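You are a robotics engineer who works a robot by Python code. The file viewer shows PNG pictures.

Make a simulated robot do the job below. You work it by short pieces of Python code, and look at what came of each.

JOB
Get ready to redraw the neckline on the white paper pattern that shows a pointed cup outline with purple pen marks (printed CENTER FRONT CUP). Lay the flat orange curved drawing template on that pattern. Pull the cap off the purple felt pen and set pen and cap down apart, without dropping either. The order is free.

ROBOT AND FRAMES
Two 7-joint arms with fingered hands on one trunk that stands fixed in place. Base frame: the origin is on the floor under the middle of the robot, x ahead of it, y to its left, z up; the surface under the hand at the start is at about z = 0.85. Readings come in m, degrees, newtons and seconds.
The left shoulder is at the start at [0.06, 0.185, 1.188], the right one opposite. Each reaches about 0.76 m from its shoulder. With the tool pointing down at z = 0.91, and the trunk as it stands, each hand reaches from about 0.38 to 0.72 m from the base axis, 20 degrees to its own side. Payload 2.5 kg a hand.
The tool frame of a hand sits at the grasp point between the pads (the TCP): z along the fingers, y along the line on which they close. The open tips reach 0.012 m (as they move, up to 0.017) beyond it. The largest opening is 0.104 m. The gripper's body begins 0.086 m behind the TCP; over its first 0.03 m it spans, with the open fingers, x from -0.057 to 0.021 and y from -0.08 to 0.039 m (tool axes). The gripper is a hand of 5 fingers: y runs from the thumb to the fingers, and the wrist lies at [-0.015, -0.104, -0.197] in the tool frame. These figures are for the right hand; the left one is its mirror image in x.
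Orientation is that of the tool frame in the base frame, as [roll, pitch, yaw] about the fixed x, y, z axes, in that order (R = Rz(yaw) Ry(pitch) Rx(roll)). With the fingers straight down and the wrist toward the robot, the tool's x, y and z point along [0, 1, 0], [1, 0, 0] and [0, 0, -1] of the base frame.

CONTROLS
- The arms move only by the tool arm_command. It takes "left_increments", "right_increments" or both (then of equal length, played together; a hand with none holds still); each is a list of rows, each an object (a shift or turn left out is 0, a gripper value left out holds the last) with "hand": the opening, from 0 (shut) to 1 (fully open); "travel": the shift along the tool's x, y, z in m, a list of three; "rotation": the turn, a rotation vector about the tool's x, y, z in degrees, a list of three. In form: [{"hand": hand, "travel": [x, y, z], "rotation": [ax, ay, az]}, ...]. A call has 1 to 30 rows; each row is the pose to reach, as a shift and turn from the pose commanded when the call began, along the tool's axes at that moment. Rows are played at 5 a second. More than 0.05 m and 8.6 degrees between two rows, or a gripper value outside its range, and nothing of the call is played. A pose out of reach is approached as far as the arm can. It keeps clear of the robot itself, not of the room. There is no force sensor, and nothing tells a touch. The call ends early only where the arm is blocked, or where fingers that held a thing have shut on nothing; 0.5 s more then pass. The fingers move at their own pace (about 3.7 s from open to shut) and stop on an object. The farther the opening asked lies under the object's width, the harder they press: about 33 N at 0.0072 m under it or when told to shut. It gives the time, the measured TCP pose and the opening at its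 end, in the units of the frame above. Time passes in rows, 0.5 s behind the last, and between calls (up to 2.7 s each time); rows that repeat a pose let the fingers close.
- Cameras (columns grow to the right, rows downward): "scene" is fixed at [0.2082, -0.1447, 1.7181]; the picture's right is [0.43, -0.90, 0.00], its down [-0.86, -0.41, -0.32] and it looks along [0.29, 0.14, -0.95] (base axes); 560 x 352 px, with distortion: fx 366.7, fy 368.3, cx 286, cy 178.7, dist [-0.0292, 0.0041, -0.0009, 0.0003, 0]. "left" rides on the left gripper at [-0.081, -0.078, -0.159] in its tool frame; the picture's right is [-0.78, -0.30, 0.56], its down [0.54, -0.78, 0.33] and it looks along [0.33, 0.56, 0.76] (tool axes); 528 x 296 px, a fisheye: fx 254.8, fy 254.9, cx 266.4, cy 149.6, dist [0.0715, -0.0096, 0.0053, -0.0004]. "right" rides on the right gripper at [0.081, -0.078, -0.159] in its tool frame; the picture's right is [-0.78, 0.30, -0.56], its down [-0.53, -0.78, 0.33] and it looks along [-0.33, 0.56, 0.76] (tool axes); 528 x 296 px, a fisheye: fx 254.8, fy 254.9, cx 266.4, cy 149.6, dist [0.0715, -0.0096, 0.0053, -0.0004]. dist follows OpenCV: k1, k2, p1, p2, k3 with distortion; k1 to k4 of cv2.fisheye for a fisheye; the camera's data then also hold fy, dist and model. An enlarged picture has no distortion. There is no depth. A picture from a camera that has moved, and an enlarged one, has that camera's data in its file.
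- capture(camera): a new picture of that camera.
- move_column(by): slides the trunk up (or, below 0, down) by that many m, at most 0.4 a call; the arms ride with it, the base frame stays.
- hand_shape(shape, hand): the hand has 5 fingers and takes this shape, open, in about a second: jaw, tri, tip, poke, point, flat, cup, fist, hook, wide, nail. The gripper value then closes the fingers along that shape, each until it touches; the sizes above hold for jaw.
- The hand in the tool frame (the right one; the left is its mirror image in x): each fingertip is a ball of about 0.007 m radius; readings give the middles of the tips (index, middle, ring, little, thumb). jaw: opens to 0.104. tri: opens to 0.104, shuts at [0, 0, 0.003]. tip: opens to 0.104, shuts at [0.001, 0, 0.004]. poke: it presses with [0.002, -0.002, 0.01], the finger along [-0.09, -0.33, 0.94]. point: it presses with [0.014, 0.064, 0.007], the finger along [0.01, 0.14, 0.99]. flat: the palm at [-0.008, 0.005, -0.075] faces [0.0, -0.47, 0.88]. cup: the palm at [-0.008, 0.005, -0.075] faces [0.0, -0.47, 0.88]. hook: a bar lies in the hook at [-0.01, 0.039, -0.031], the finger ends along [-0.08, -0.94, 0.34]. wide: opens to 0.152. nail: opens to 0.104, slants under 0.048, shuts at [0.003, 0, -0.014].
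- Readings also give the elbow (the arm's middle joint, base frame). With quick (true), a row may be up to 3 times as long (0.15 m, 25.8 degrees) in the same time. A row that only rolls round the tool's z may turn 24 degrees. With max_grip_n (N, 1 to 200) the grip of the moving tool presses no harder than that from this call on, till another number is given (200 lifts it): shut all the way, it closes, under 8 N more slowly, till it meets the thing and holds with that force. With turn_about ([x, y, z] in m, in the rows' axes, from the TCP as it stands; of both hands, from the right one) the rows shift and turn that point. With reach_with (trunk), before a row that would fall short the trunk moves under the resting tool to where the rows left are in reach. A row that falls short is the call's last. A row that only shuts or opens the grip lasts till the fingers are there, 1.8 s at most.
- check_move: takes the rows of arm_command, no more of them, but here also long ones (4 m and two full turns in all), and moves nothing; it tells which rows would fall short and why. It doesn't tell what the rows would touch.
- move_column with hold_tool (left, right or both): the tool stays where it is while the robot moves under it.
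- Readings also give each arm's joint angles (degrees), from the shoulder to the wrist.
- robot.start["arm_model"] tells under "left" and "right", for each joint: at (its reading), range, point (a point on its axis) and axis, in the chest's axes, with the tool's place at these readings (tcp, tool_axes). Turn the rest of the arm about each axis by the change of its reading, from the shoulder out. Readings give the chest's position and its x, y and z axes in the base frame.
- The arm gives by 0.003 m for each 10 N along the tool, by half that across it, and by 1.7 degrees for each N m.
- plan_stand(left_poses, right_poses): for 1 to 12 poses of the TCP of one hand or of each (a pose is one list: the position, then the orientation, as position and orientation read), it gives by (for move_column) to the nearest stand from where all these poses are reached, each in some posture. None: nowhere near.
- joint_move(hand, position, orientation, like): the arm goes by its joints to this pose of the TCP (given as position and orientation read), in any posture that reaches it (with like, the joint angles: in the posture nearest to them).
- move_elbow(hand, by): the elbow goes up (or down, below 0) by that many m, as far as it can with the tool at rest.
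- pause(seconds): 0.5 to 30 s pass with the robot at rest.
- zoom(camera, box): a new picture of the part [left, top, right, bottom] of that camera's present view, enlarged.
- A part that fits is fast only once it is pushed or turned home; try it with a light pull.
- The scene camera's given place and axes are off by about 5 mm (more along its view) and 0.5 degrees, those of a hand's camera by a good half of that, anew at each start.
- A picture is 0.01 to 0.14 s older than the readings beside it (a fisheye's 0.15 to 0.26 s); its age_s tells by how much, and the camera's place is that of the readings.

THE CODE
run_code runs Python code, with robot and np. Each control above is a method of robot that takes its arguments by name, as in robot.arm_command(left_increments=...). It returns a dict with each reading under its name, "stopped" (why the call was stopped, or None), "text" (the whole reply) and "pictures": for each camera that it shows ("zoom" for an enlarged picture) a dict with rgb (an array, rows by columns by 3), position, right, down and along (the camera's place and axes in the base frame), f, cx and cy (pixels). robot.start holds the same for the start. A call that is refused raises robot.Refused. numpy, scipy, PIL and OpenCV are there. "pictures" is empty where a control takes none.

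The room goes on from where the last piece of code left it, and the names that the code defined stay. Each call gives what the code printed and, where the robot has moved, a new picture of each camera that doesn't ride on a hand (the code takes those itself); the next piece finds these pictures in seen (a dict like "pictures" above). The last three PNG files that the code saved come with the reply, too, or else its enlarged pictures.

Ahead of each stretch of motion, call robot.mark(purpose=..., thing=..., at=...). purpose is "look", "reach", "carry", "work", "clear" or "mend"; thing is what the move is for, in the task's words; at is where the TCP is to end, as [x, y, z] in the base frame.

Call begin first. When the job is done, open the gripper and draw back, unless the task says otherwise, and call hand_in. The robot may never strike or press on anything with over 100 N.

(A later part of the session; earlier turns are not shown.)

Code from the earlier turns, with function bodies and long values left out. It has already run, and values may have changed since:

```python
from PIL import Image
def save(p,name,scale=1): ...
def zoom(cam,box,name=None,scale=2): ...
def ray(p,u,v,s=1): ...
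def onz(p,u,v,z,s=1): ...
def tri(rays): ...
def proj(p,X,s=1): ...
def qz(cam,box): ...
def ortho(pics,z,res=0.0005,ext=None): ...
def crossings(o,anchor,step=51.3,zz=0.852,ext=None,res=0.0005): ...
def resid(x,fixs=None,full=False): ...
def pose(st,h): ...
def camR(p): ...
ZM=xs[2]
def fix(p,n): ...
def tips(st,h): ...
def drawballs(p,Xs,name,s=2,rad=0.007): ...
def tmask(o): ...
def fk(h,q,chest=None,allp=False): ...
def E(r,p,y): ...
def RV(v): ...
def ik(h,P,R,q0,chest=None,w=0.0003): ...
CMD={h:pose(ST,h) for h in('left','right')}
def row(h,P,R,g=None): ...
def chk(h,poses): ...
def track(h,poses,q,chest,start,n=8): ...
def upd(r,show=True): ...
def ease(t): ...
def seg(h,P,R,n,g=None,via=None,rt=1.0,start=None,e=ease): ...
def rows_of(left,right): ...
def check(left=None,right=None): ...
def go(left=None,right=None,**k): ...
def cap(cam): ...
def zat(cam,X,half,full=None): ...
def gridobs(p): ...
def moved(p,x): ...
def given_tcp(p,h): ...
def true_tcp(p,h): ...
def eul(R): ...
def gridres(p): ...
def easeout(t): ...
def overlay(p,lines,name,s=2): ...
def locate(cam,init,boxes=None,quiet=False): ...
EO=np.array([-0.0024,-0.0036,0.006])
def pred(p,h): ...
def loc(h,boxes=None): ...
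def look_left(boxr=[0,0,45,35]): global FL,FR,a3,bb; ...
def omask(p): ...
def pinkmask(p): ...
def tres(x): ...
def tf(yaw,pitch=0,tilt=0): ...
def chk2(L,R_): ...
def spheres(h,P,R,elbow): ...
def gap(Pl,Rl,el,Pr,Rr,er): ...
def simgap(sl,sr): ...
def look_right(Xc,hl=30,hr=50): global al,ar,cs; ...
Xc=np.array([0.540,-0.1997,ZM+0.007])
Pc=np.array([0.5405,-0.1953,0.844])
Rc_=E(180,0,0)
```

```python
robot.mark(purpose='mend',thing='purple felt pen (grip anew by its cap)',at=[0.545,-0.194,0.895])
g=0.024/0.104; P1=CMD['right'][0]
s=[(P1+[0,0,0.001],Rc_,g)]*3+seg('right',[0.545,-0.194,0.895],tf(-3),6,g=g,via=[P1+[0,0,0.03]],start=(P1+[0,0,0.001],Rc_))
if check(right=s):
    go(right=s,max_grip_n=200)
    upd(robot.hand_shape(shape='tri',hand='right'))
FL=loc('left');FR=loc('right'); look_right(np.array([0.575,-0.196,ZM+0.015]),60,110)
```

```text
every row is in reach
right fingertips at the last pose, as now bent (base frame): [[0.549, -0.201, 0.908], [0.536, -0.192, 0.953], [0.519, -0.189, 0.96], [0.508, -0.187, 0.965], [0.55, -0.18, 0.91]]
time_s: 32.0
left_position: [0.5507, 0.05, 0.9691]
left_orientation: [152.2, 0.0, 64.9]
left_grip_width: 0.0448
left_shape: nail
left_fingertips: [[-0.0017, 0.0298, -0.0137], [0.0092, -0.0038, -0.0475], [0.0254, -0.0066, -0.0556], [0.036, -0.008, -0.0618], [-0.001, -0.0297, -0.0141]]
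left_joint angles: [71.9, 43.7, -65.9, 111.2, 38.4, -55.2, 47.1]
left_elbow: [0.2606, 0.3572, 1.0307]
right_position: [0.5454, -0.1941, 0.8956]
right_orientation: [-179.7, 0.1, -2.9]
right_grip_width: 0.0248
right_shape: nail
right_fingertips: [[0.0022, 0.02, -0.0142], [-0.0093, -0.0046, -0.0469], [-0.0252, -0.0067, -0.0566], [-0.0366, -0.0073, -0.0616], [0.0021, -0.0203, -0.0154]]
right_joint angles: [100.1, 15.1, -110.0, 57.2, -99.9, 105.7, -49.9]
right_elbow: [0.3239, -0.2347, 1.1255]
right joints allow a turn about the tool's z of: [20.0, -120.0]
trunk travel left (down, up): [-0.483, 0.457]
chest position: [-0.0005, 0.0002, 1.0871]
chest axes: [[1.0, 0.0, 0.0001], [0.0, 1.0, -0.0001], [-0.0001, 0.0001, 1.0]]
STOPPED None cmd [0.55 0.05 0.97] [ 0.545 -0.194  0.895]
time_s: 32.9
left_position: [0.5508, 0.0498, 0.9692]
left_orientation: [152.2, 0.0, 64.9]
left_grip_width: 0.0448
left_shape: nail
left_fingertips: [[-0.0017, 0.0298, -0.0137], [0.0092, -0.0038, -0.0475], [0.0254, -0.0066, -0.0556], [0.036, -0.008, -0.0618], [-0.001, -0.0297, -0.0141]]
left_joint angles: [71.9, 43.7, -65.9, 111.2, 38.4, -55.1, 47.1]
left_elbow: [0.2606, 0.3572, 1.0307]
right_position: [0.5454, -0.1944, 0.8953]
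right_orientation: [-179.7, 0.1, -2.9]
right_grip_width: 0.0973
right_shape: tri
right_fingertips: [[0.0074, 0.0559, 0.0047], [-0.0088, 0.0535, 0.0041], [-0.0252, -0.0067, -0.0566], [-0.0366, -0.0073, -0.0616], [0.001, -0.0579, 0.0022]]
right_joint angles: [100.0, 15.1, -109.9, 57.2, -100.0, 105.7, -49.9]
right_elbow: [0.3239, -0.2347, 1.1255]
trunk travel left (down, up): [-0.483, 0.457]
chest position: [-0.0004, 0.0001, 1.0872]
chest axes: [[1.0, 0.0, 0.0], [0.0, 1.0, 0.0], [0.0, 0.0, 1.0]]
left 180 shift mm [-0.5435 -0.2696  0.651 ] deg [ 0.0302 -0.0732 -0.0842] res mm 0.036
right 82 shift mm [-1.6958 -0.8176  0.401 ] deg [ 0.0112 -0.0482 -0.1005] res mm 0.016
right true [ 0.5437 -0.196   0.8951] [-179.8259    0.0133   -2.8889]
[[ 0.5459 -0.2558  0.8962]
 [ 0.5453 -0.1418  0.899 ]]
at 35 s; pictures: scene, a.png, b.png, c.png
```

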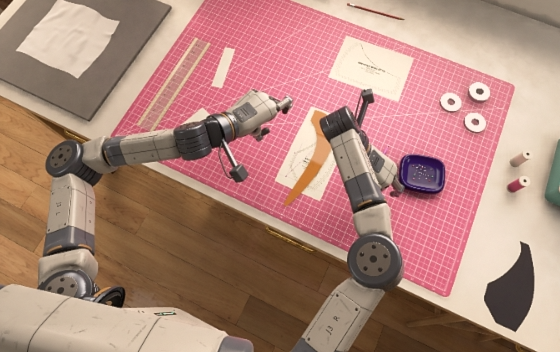

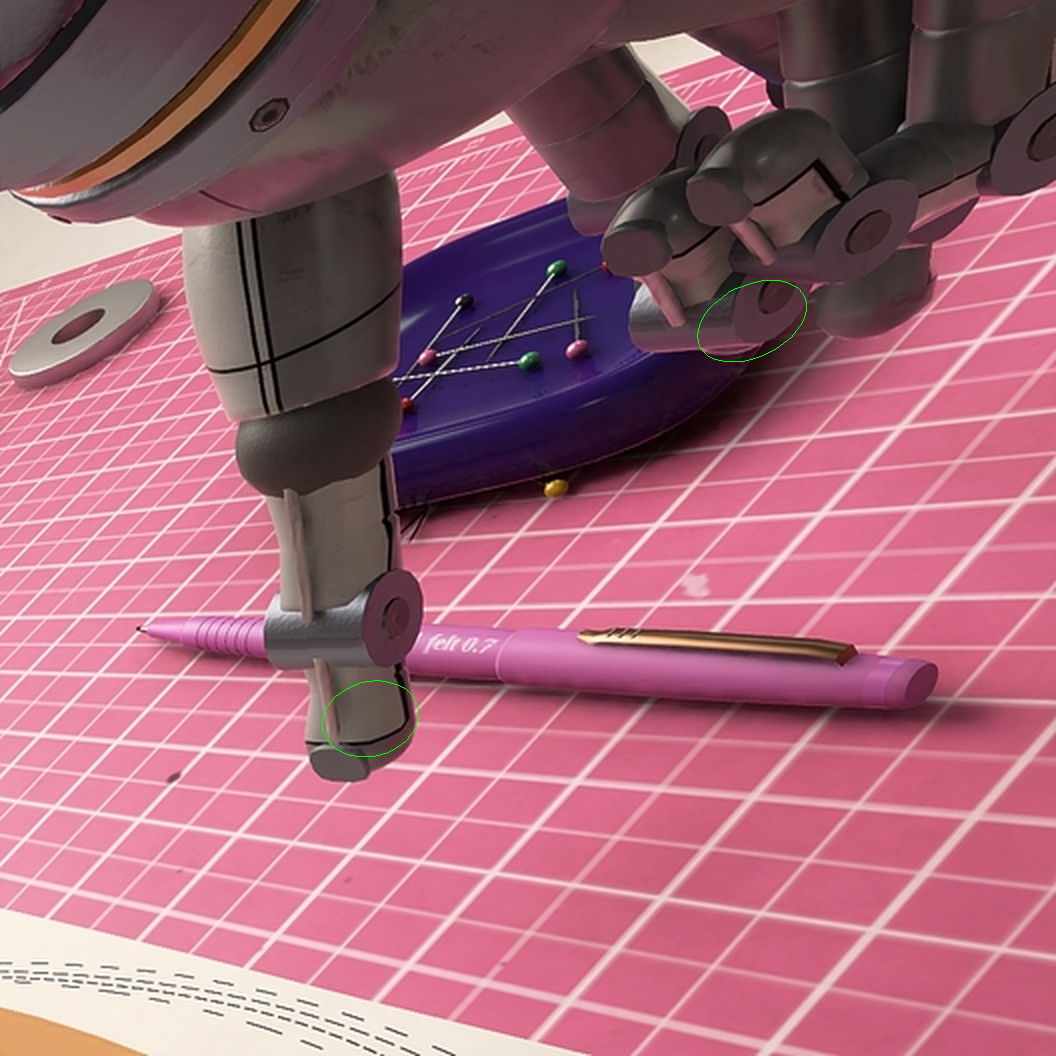

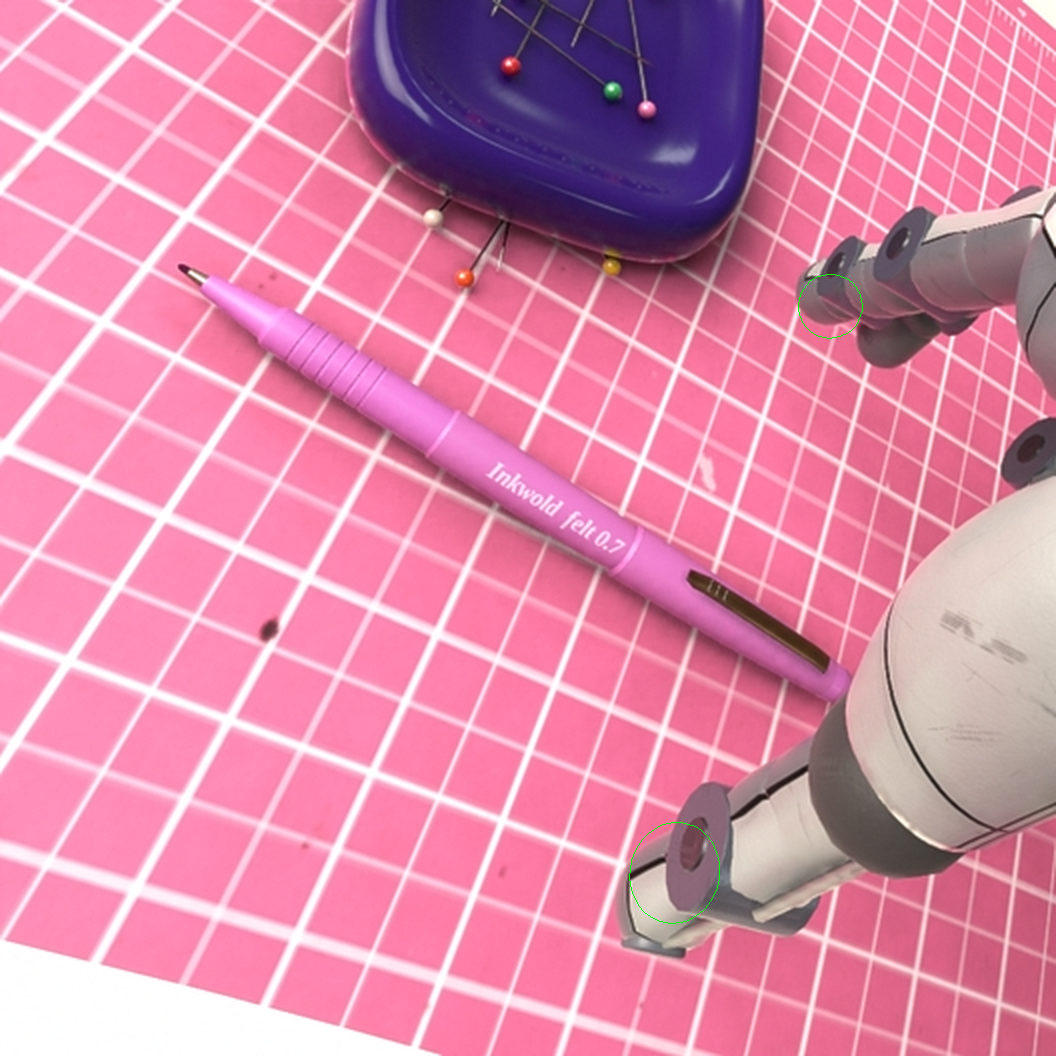

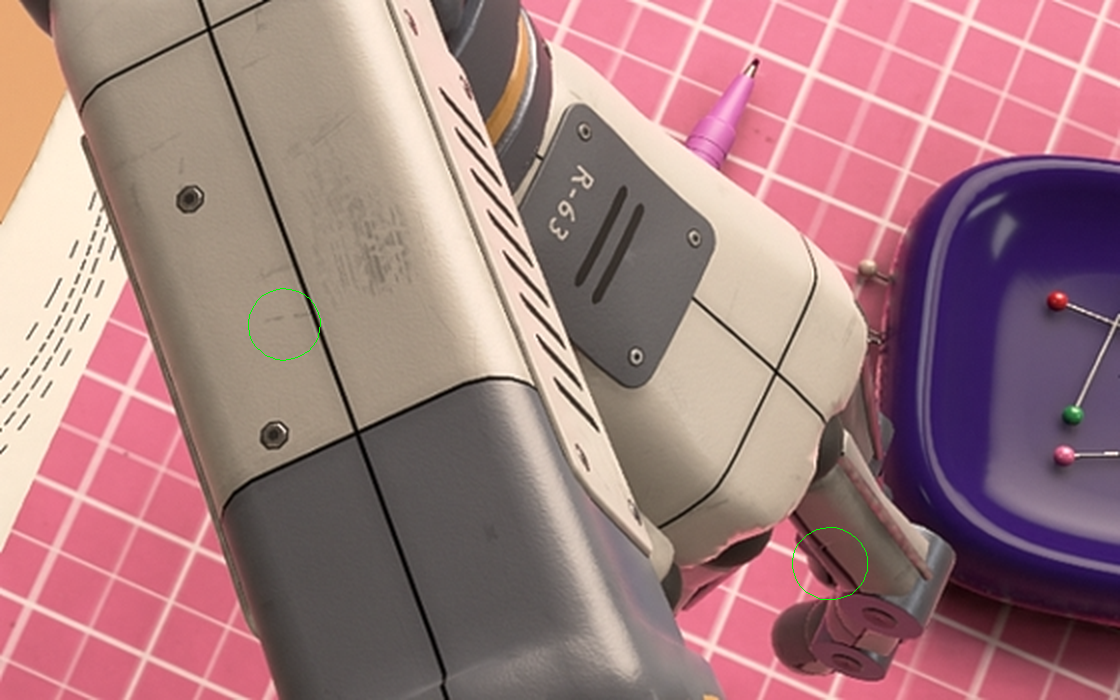

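```python
tipX,e=tri([ray(ar,179,266,2),ray(al,137,630,2),ray(cs,758,60,2)]); endX=onz(al,921,683,ZM+0.0056,2); mouth=onz(ar,624,550,ZM+0.0056,2)
u=(tipX-endX); print(tipX,e,endX,mouth,np.linalg.norm(u)); u[2]=0; u/=np.linalg.norm(u); pyaw=np.degrees(np.arctan2(u[1],u[0])); print(pyaw)
Gc=tipX-u*(0.097+0.019); print(Gc)
Pc=Gc-EO+[0.001,0.0015,0]; Pc[2]=0.868
robot.mark(purpose='reach',thing='purple felt pen (by its cap)',at=[float(Pc[0]),float(Pc[1]),0.863])
s=seg('right',Pc,tf(pyaw),14,g=0.024/0.104,via=[[Pc[0],Pc[1],0.89]])
if check(right=s): go(right=s)
FL=loc('left');FR=loc('right'); look_right(Gc+[0,0,0.005],32,55)
```

```text
[ 0.6577 -0.2085  0.8623] [0.0002 0.0002 0.0002] [ 0.4994 -0.1921  0.8635] [ 0.5591 -0.1975  0.8635] 0.15914461576327224
-5.890735234386916
[ 0.5423 -0.1965  0.8623]
every row is in reach
right fingertips at the last pose, as now bent (base frame): [[0.549, -0.251, 0.865], [0.531, -0.249, 0.864], [0.522, -0.182, 0.924], [0.51, -0.18, 0.93], [0.552, -0.133, 0.866]]
time_s: 39.4
left_position: [0.5508, 0.0498, 0.9692]
left_orientation: [152.2, 0.0, 64.9]
left_grip_width: 0.0448
left_shape: nail
left_fingertips: [[-0.0017, 0.0298, -0.0137], [0.0092, -0.0038, -0.0475], [0.0254, -0.0066, -0.0556], [0.036, -0.008, -0.0618], [-0.001, -0.0297, -0.0141]]
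left_joint angles: [71.9, 43.7, -65.9, 111.2, 38.4, -55.1, 47.1]
left_elbow: [0.2606, 0.3572, 1.0307]
right_position: [0.5447, -0.192, 0.8672]
right_orientation: [-179.8, 0.1, -5.8]
right_grip_width: 0.0244
right_shape: tri
right_fingertips: [[0.0089, 0.0189, 0.0042], [-0.0089, 0.0191, 0.0045], [-0.0253, -0.006, -0.0548], [-0.0359, -0.008, -0.0614], [-0.0006, -0.0201, 0.0032]]
right_joint angles: [96.4, 13.0, -110.4, 53.1, -100.1, 104.4, -47.5]
right_elbow: [0.3291, -0.2286, 1.1078]
right joints allow a turn about the tool's z of: [20.0, -120.0]
trunk travel left (down, up): [-0.483, 0.457]
chest position: [-0.0004, 0.0001, 1.0872]
chest axes: [[1.0, 0.0, 0.0], [0.0, 1.0, 0.0], [0.0, 0.0, 1.0]]
STOPPED None cmd [0.55 0.05 0.97] [ 0.5457 -0.1914  0.868 ]
left 169 shift mm [-0.5407 -0.2962  0.6838] deg [ 0.0366 -0.0604 -0.0779] res mm 0.03
right 62 shift mm [-1.2387  0.8547 -1.2891] deg [-0.1072  0.0708 -0.0191] res mm 0.016
right true [ 0.5441 -0.1931  0.8679] [-179.7979    0.097    -5.9652]
[[ 0.5486 -0.2164  0.8696]
 [ 0.5432 -0.1767  0.8708]]
at 39 s; pictures: scene, a.png, b.png, c.png
```

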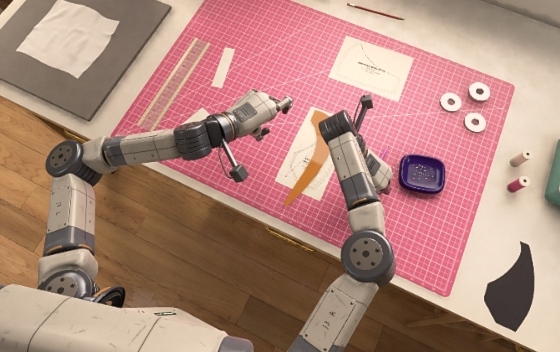

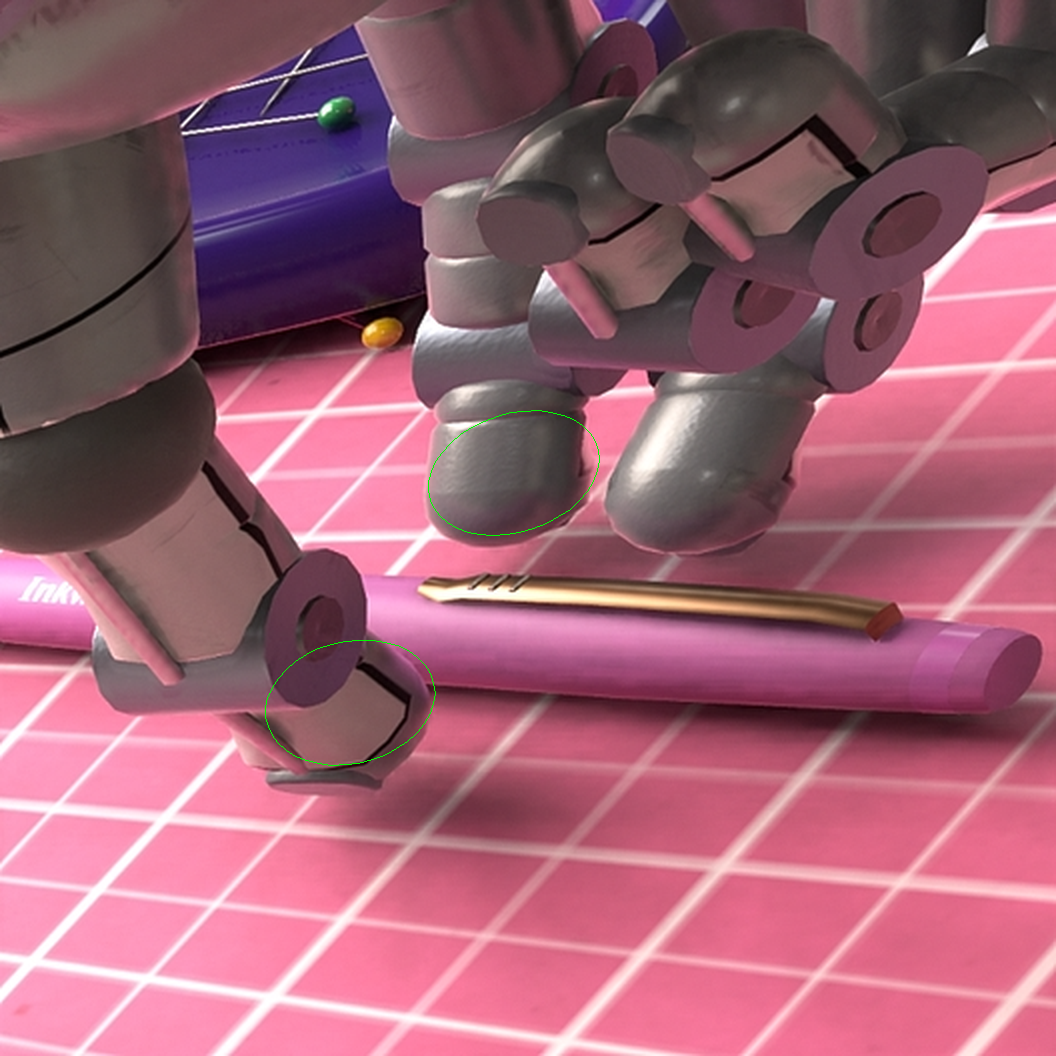

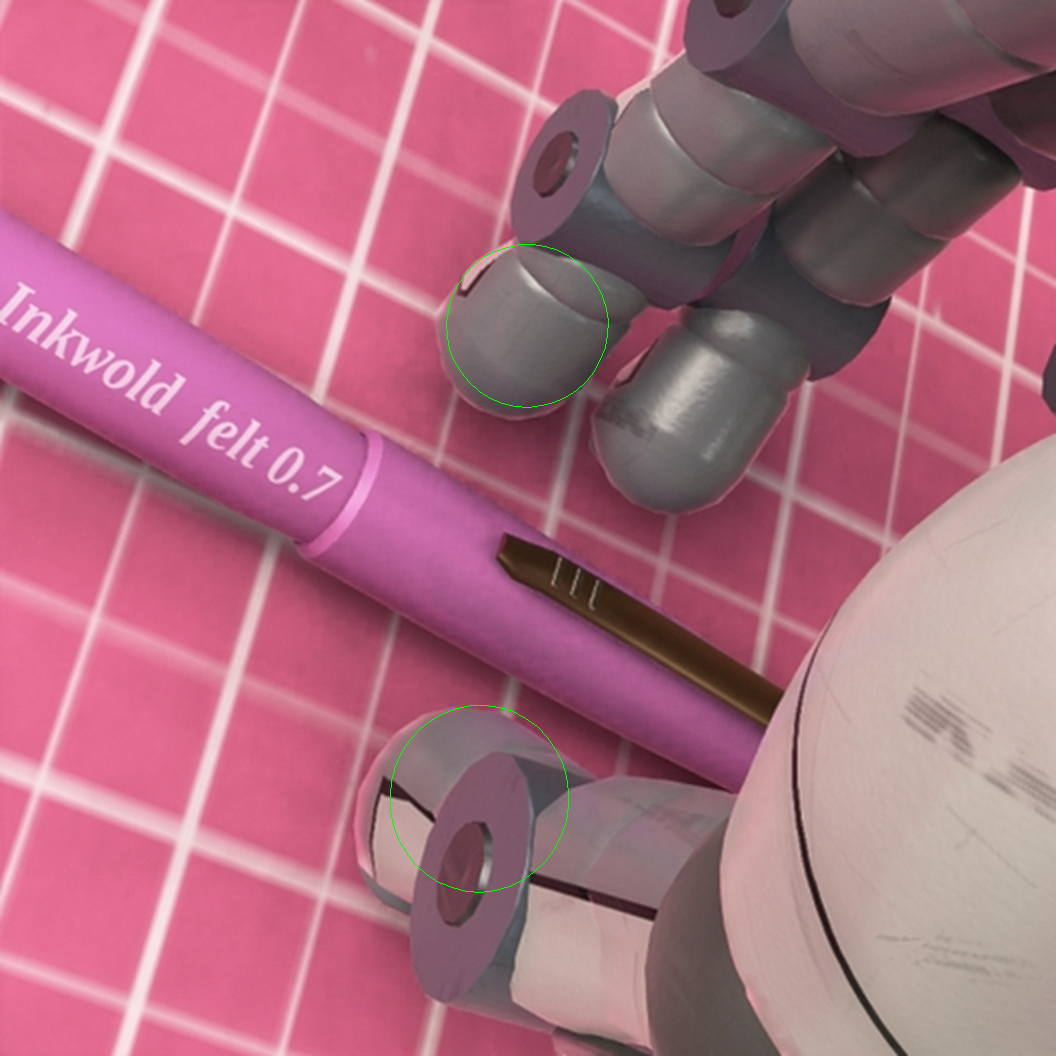

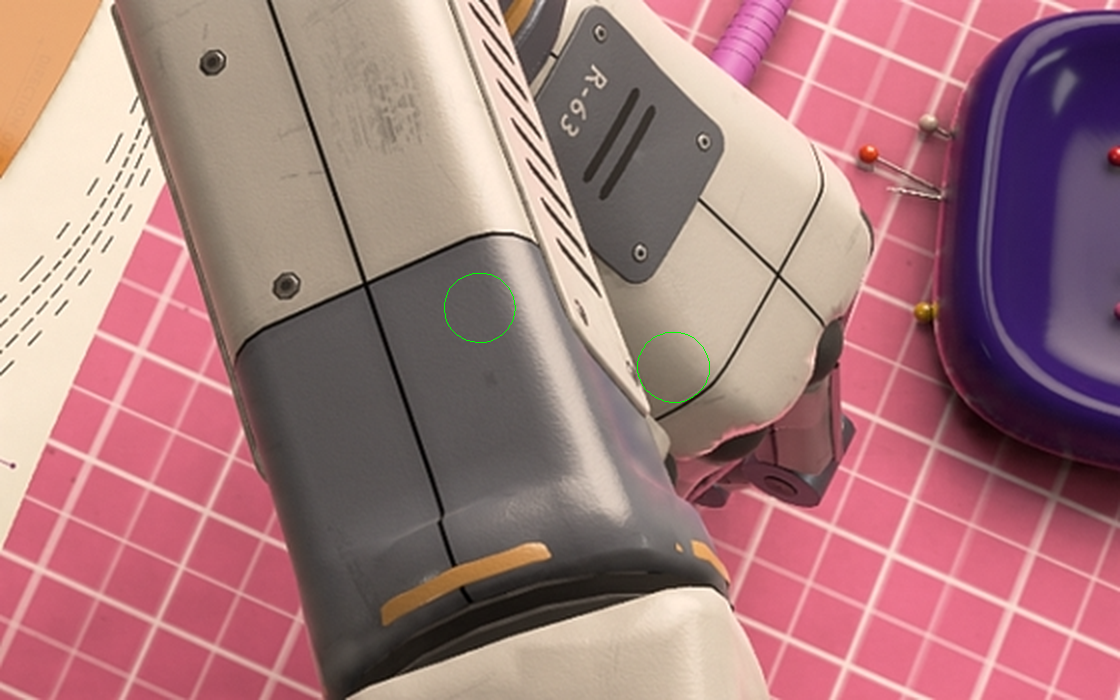

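```python
Pc=CMD['right'][0].copy(); Pc[2]=0.8635; Rc_=tf(pyaw,-0.7); g=0.024/0.104
s=[(Pc+[0,0,0.0015],Rc_,g),(Pc,Rc_,g),(Pc,Rc_,0.0),(Pc,Rc_,0.0),(Pc,Rc_,0.0),(Pc,Rc_,0.0)]
go(right=s,max_grip_n=12)
FL=loc('left');FR=loc('right'); look_right(Gc+[0,0,0.005],32,55)
```

```text
time_s: 41.8
left_position: [0.5506, 0.0499, 0.9694]
left_orientation: [152.2, 0.0, 64.9]
left_grip_width: 0.0448
left_shape: nail
left_fingertips: [[-0.0017, 0.0298, -0.0137], [0.0092, -0.0038, -0.0475], [0.0254, -0.0066, -0.0556], [0.036, -0.008, -0.0618], [-0.001, -0.0297, -0.0141]]
left_joint angles: [71.9, 43.7, -65.9, 111.2, 38.4, -55.2, 47.1]
left_elbow: [0.2606, 0.3572, 1.0307]
right_position: [0.547, -0.1919, 0.8669]
right_orientation: [179.4, -0.3, -5.9]
right_grip_width: 0.0039
right_shape: tri
right_fingertips: [[0.009, 0.0074, 0.0043], [-0.008, 0.0077, 0.0035], [-0.0252, -0.0069, -0.0634], [-0.036, -0.0075, -0.0681], [-0.0005, -0.0132, 0.0025]]
right_joint angles: [96.0, 12.4, -110.9, 52.7, -100.5, 104.4, -47.2]
right_elbow: [0.3251, -0.2272, 1.1089]
right joints allow a turn about the tool's z of: [20.0, -120.0]
trunk travel left (down, up): [-0.483, 0.457]
chest position: [-0.0006, 0.0002, 1.0872]
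chest axes: [[1.0, 0.0, 0.0003], [0.0, 1.0, -0.0002], [-0.0003, 0.0002, 1.0]]
STOPPED None cmd [0.55 0.05 0.97] [ 0.5457 -0.1914  0.8635]
left 168 shift mm [-0.5488 -0.307   0.6807] deg [ 0.039  -0.0584 -0.083 ] res mm 0.029
right 61 shift mm [-1.4421 -0.3196 -0.3919] deg [ 0.0106 -0.0254 -0.0635] res mm 0.018
right true [ 0.5446 -0.1934  0.8654] [179.3517  -0.2152  -6.0119]
[[ 0.5503 -0.2053  0.8672]
 [ 0.5431 -0.1838  0.8688]]
at 42 s; pictures: scene, a.png, b.png, c.png
```

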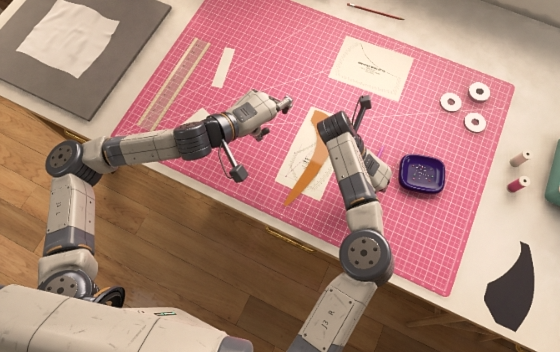

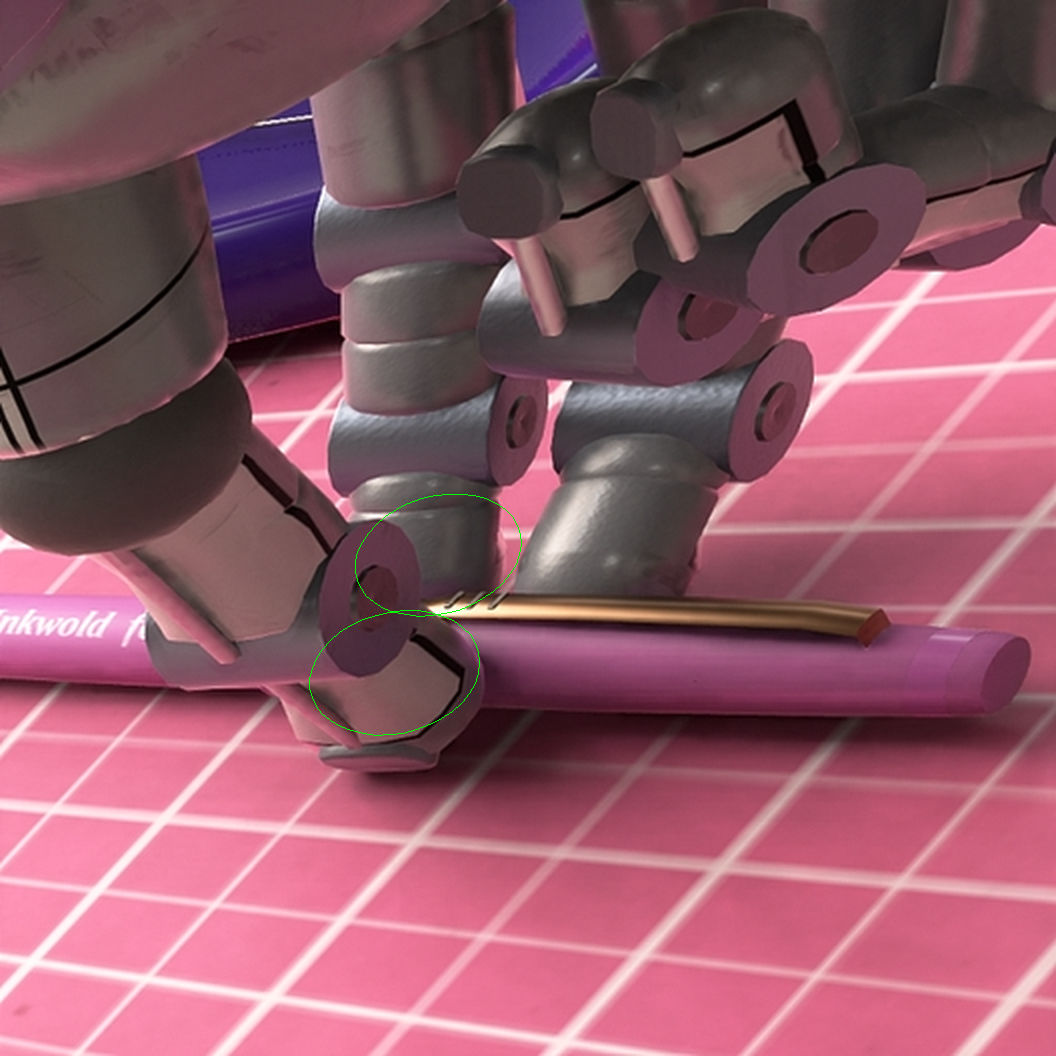

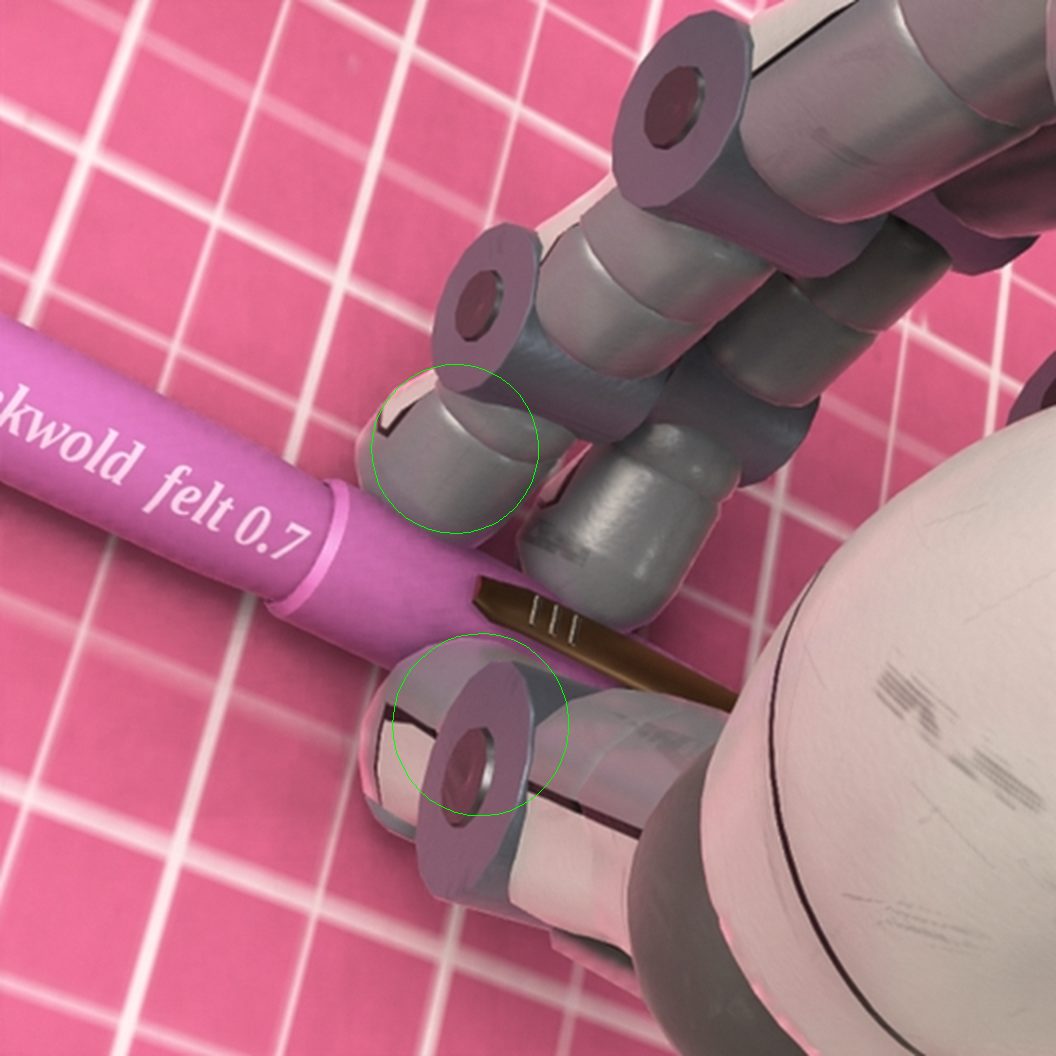

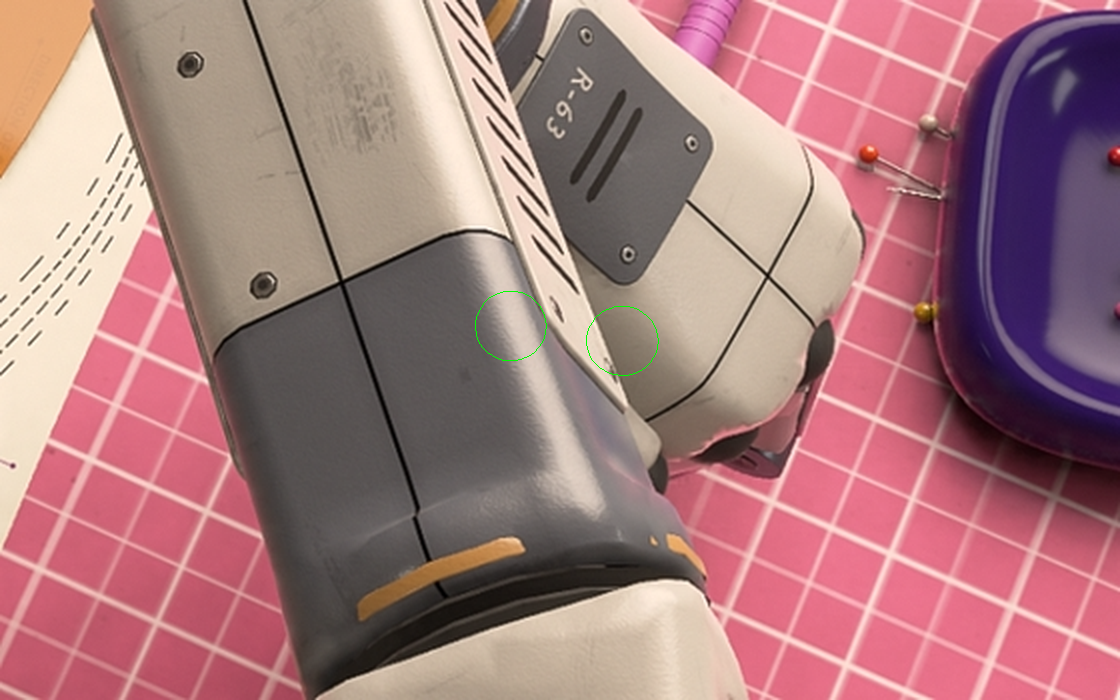

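```python
print('middle',tri([ray(al,605,582,2),ray(ar,602,546,2)]),'thumb',tri([ray(al,398,697,2),ray(ar,458,738,2)]),'clip mark',tri([ray(al,477,599,2),ray(ar,554,621,2)]))
ar_prev=ar
robot.mark(purpose='carry',thing='purple felt pen',at=[0.52,-0.16,0.92])
go(right=[(Pc+[0,0,d],Rc_,0.0) for d in (0.001,0.003,0.006,0.007,0.007)],max_grip_n=22)
FL=loc('left');FR=loc('right'); look_right(Gc+[0,0,0.010],32,55)
```

```text
middle (array([ 0.5338, -0.2031,  0.8658]), array([0.0006, 0.0006])) thumb (array([ 0.5429, -0.1832,  0.8656]), array([0.0001, 0.0001])) clip mark (array([ 0.5398, -0.1933,  0.8712]), array([0.0001, 0.0001]))
time_s: 42.9
left_position: [0.5509, 0.0498, 0.9693]
left_orientation: [152.2, 0.0, 64.9]
left_grip_width: 0.0448
left_shape: nail
left_fingertips: [[-0.0017, 0.0298, -0.0137], [0.0092, -0.0038, -0.0475], [0.0254, -0.0066, -0.0556], [0.036, -0.008, -0.0618], [-0.001, -0.0297, -0.0141]]
left_joint angles: [71.9, 43.7, -65.9, 111.2, 38.4, -55.2, 47.1]
left_elbow: [0.2606, 0.3572, 1.0307]
right_position: [0.5449, -0.1924, 0.8707]
right_orientation: [179.3, 0.1, -5.9]
right_grip_width: 0.0017
right_shape: tri
right_fingertips: [[0.0097, 0.0068, 0.0044], [-0.0103, 0.007, 0.0036], [-0.0256, -0.0053, -0.0658], [-0.0373, -0.0068, -0.07], [0.0, -0.0121, 0.0028]]
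right_joint angles: [96.6, 12.4, -110.7, 52.8, -100.3, 105.0, -47.5]
right_elbow: [0.3256, -0.2241, 1.1103]
right joints allow a turn about the tool's z of: [20.0, -120.0]
trunk travel left (down, up): [-0.483, 0.457]
chest position: [-0.0004, 0.0001, 1.0871]
chest axes: [[1.0, 0.0, 0.0], [0.0, 1.0, 0.0], [0.0, 0.0, 1.0]]
STOPPED None cmd [0.55 0.05 0.97] [ 0.5457 -0.1914  0.8705]
left 170 shift mm [-0.557  -0.3147  0.6001] deg [ 0.0372 -0.054  -0.0819] res mm 0.03
right 65 shift mm [-0.8568 -0.417  -1.7   ] deg [ 0.0765 -0.0014  0.007 ] res mm 0.018
right true [ 0.5444 -0.1934  0.8692] [179.2988  -0.0587  -6.0018]
[[ 0.5509 -0.2048  0.8709]
 [ 0.5433 -0.185   0.8723]]
at 43 s; pictures: scene, a.png, b.png, c.png
```

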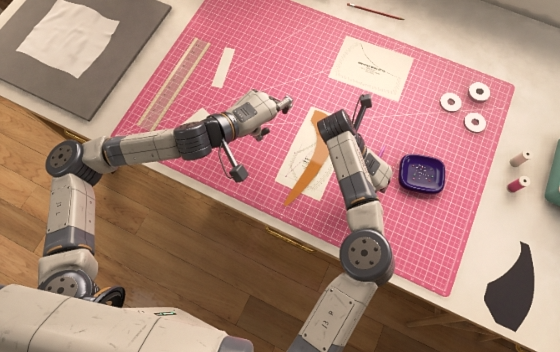

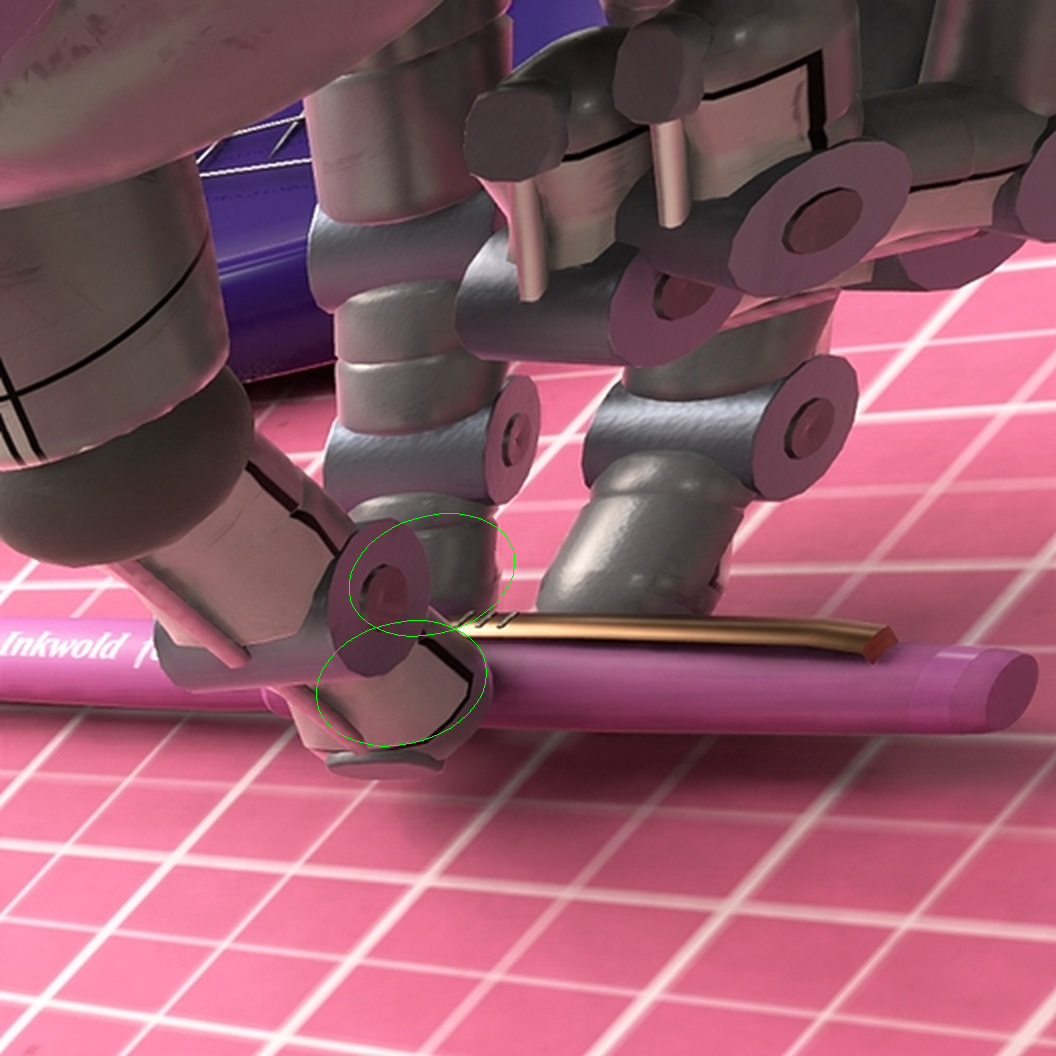

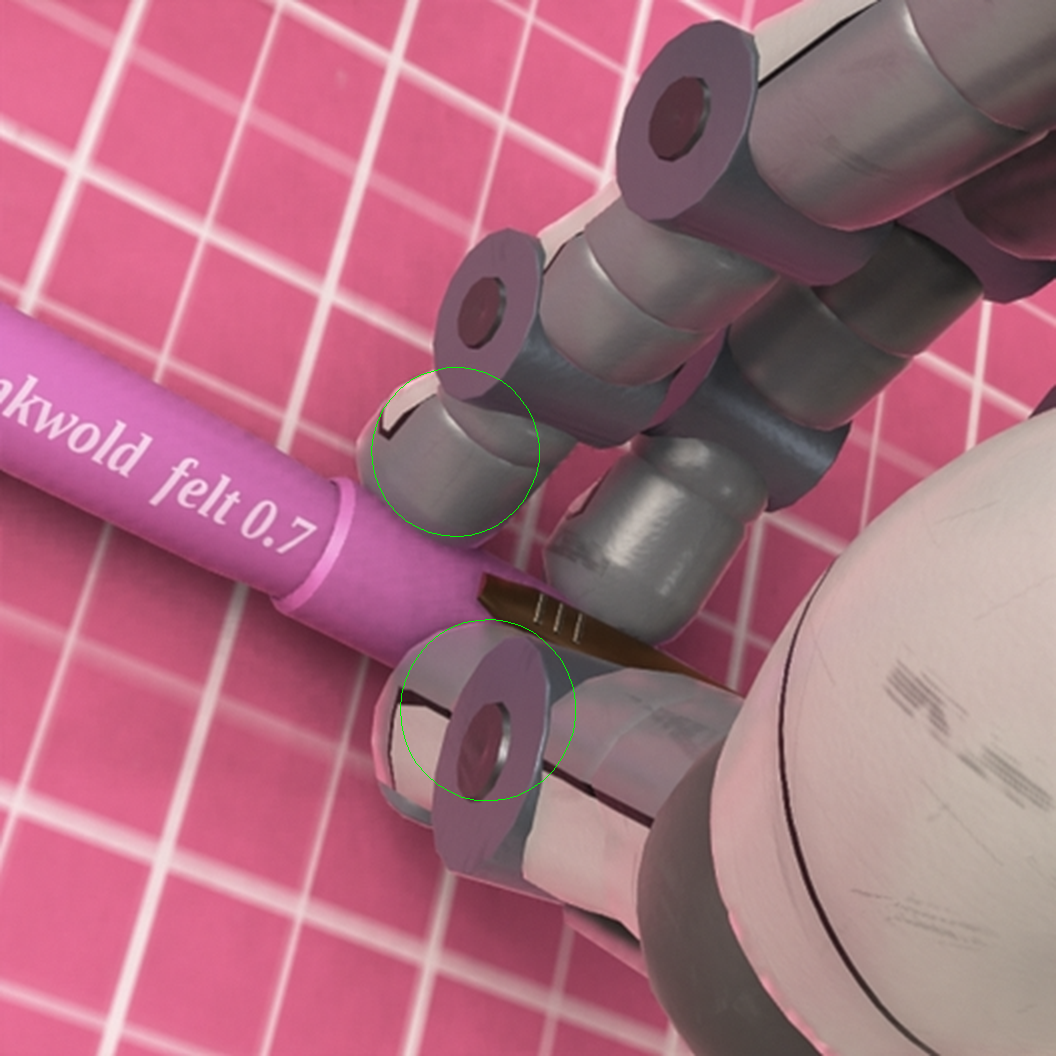

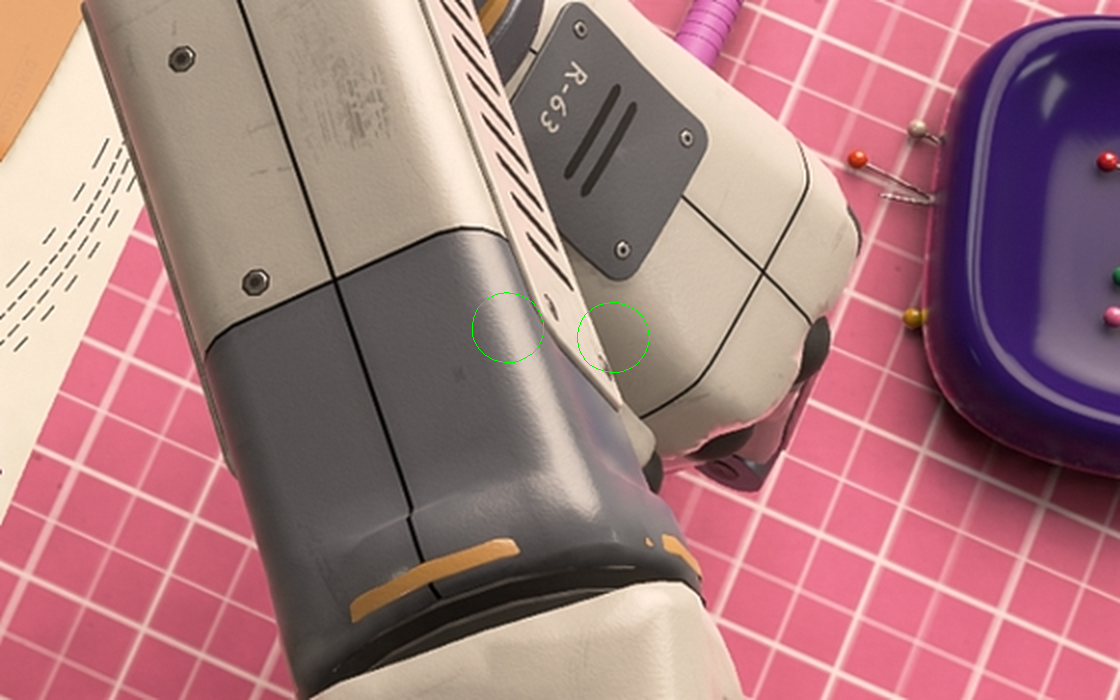

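```python
def inhand(X,p,h='right'):
    P,R=true_tcp(p,h); return R.T@(X-P)
print(inhand(np.array([0.5398,-0.1933,0.8712]),ar_prev))
Xm=tri([ray(al,484,620,2),ray(ar,558,617,2)]); print(Xm,inhand(Xm[0],ar))
BOXR=[205,135,315,245]
w0=qz('right',BOXR)
upd(robot.hand_shape(shape='tri',hand='left'))
w1=qz('right',BOXR)
FL=loc('left');FR=loc('right'); look_right(Gc+[0.035,0,0.010],60,110)
Image.fromarray(np.hstack([w0['rgb'],w1['rgb']]).astype(np.uint8)).save('c.png')
```

```text
[-0.0027 -0.0034  0.0002]
(array([ 0.5397, -0.1938,  0.8739]), array([0.0001, 0.0001])) [-0.0026 -0.0029  0.0013]
time_s: 43.8
left_position: [0.5508, 0.0498, 0.9692]
left_orientation: [152.2, 0.0, 64.9]
left_grip_width: 0.0959
left_shape: tri
left_fingertips: [[-0.0077, 0.0569, 0.0037], [0.0097, 0.0528, 0.0044], [0.0254, -0.0066, -0.0556], [0.036, -0.008, -0.0618], [-0.0013, -0.0577, 0.002]]
left_joint angles: [71.9, 43.7, -65.9, 111.2, 38.4, -55.2, 47.1]
left_elbow: [0.2606, 0.3572, 1.0307]
right_position: [0.545, -0.1925, 0.8708]
right_orientation: [179.3, 0.0, -5.9]
right_grip_width: 0.0017
right_shape: tri
right_fingertips: [[0.0097, 0.0068, 0.0044], [-0.0103, 0.007, 0.0036], [-0.0256, -0.0053, -0.0658], [-0.0373, -0.0068, -0.07], [0.0, -0.0121, 0.0028]]
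right_joint angles: [96.6, 12.4, -110.7, 52.8, -100.4, 104.9, -47.5]
right_elbow: [0.3256, -0.2241, 1.1103]
trunk travel left (down, up): [-0.483, 0.457]
chest position: [-0.0004, 0.0001, 1.0872]
chest axes: [[1.0, 0.0, 0.0], [0.0, 1.0, 0.0], [0.0, 0.0, 1.0]]
left 173 shift mm [-0.4836 -0.3324  0.6775] deg [ 0.0457 -0.051  -0.0755] res mm 0.031
right 65 shift mm [-0.8098 -0.4814 -0.8055] deg [0.0897 0.0015 0.0076] res mm 0.02
right true [ 0.5445 -0.1935  0.8702] [179.3057  -0.0823  -6.0098]
[[ 0.5511 -0.205   0.8719]
 [ 0.5434 -0.1851  0.8733]]
at 44 s; pictures: scene, a.png, b.png, c.png
```

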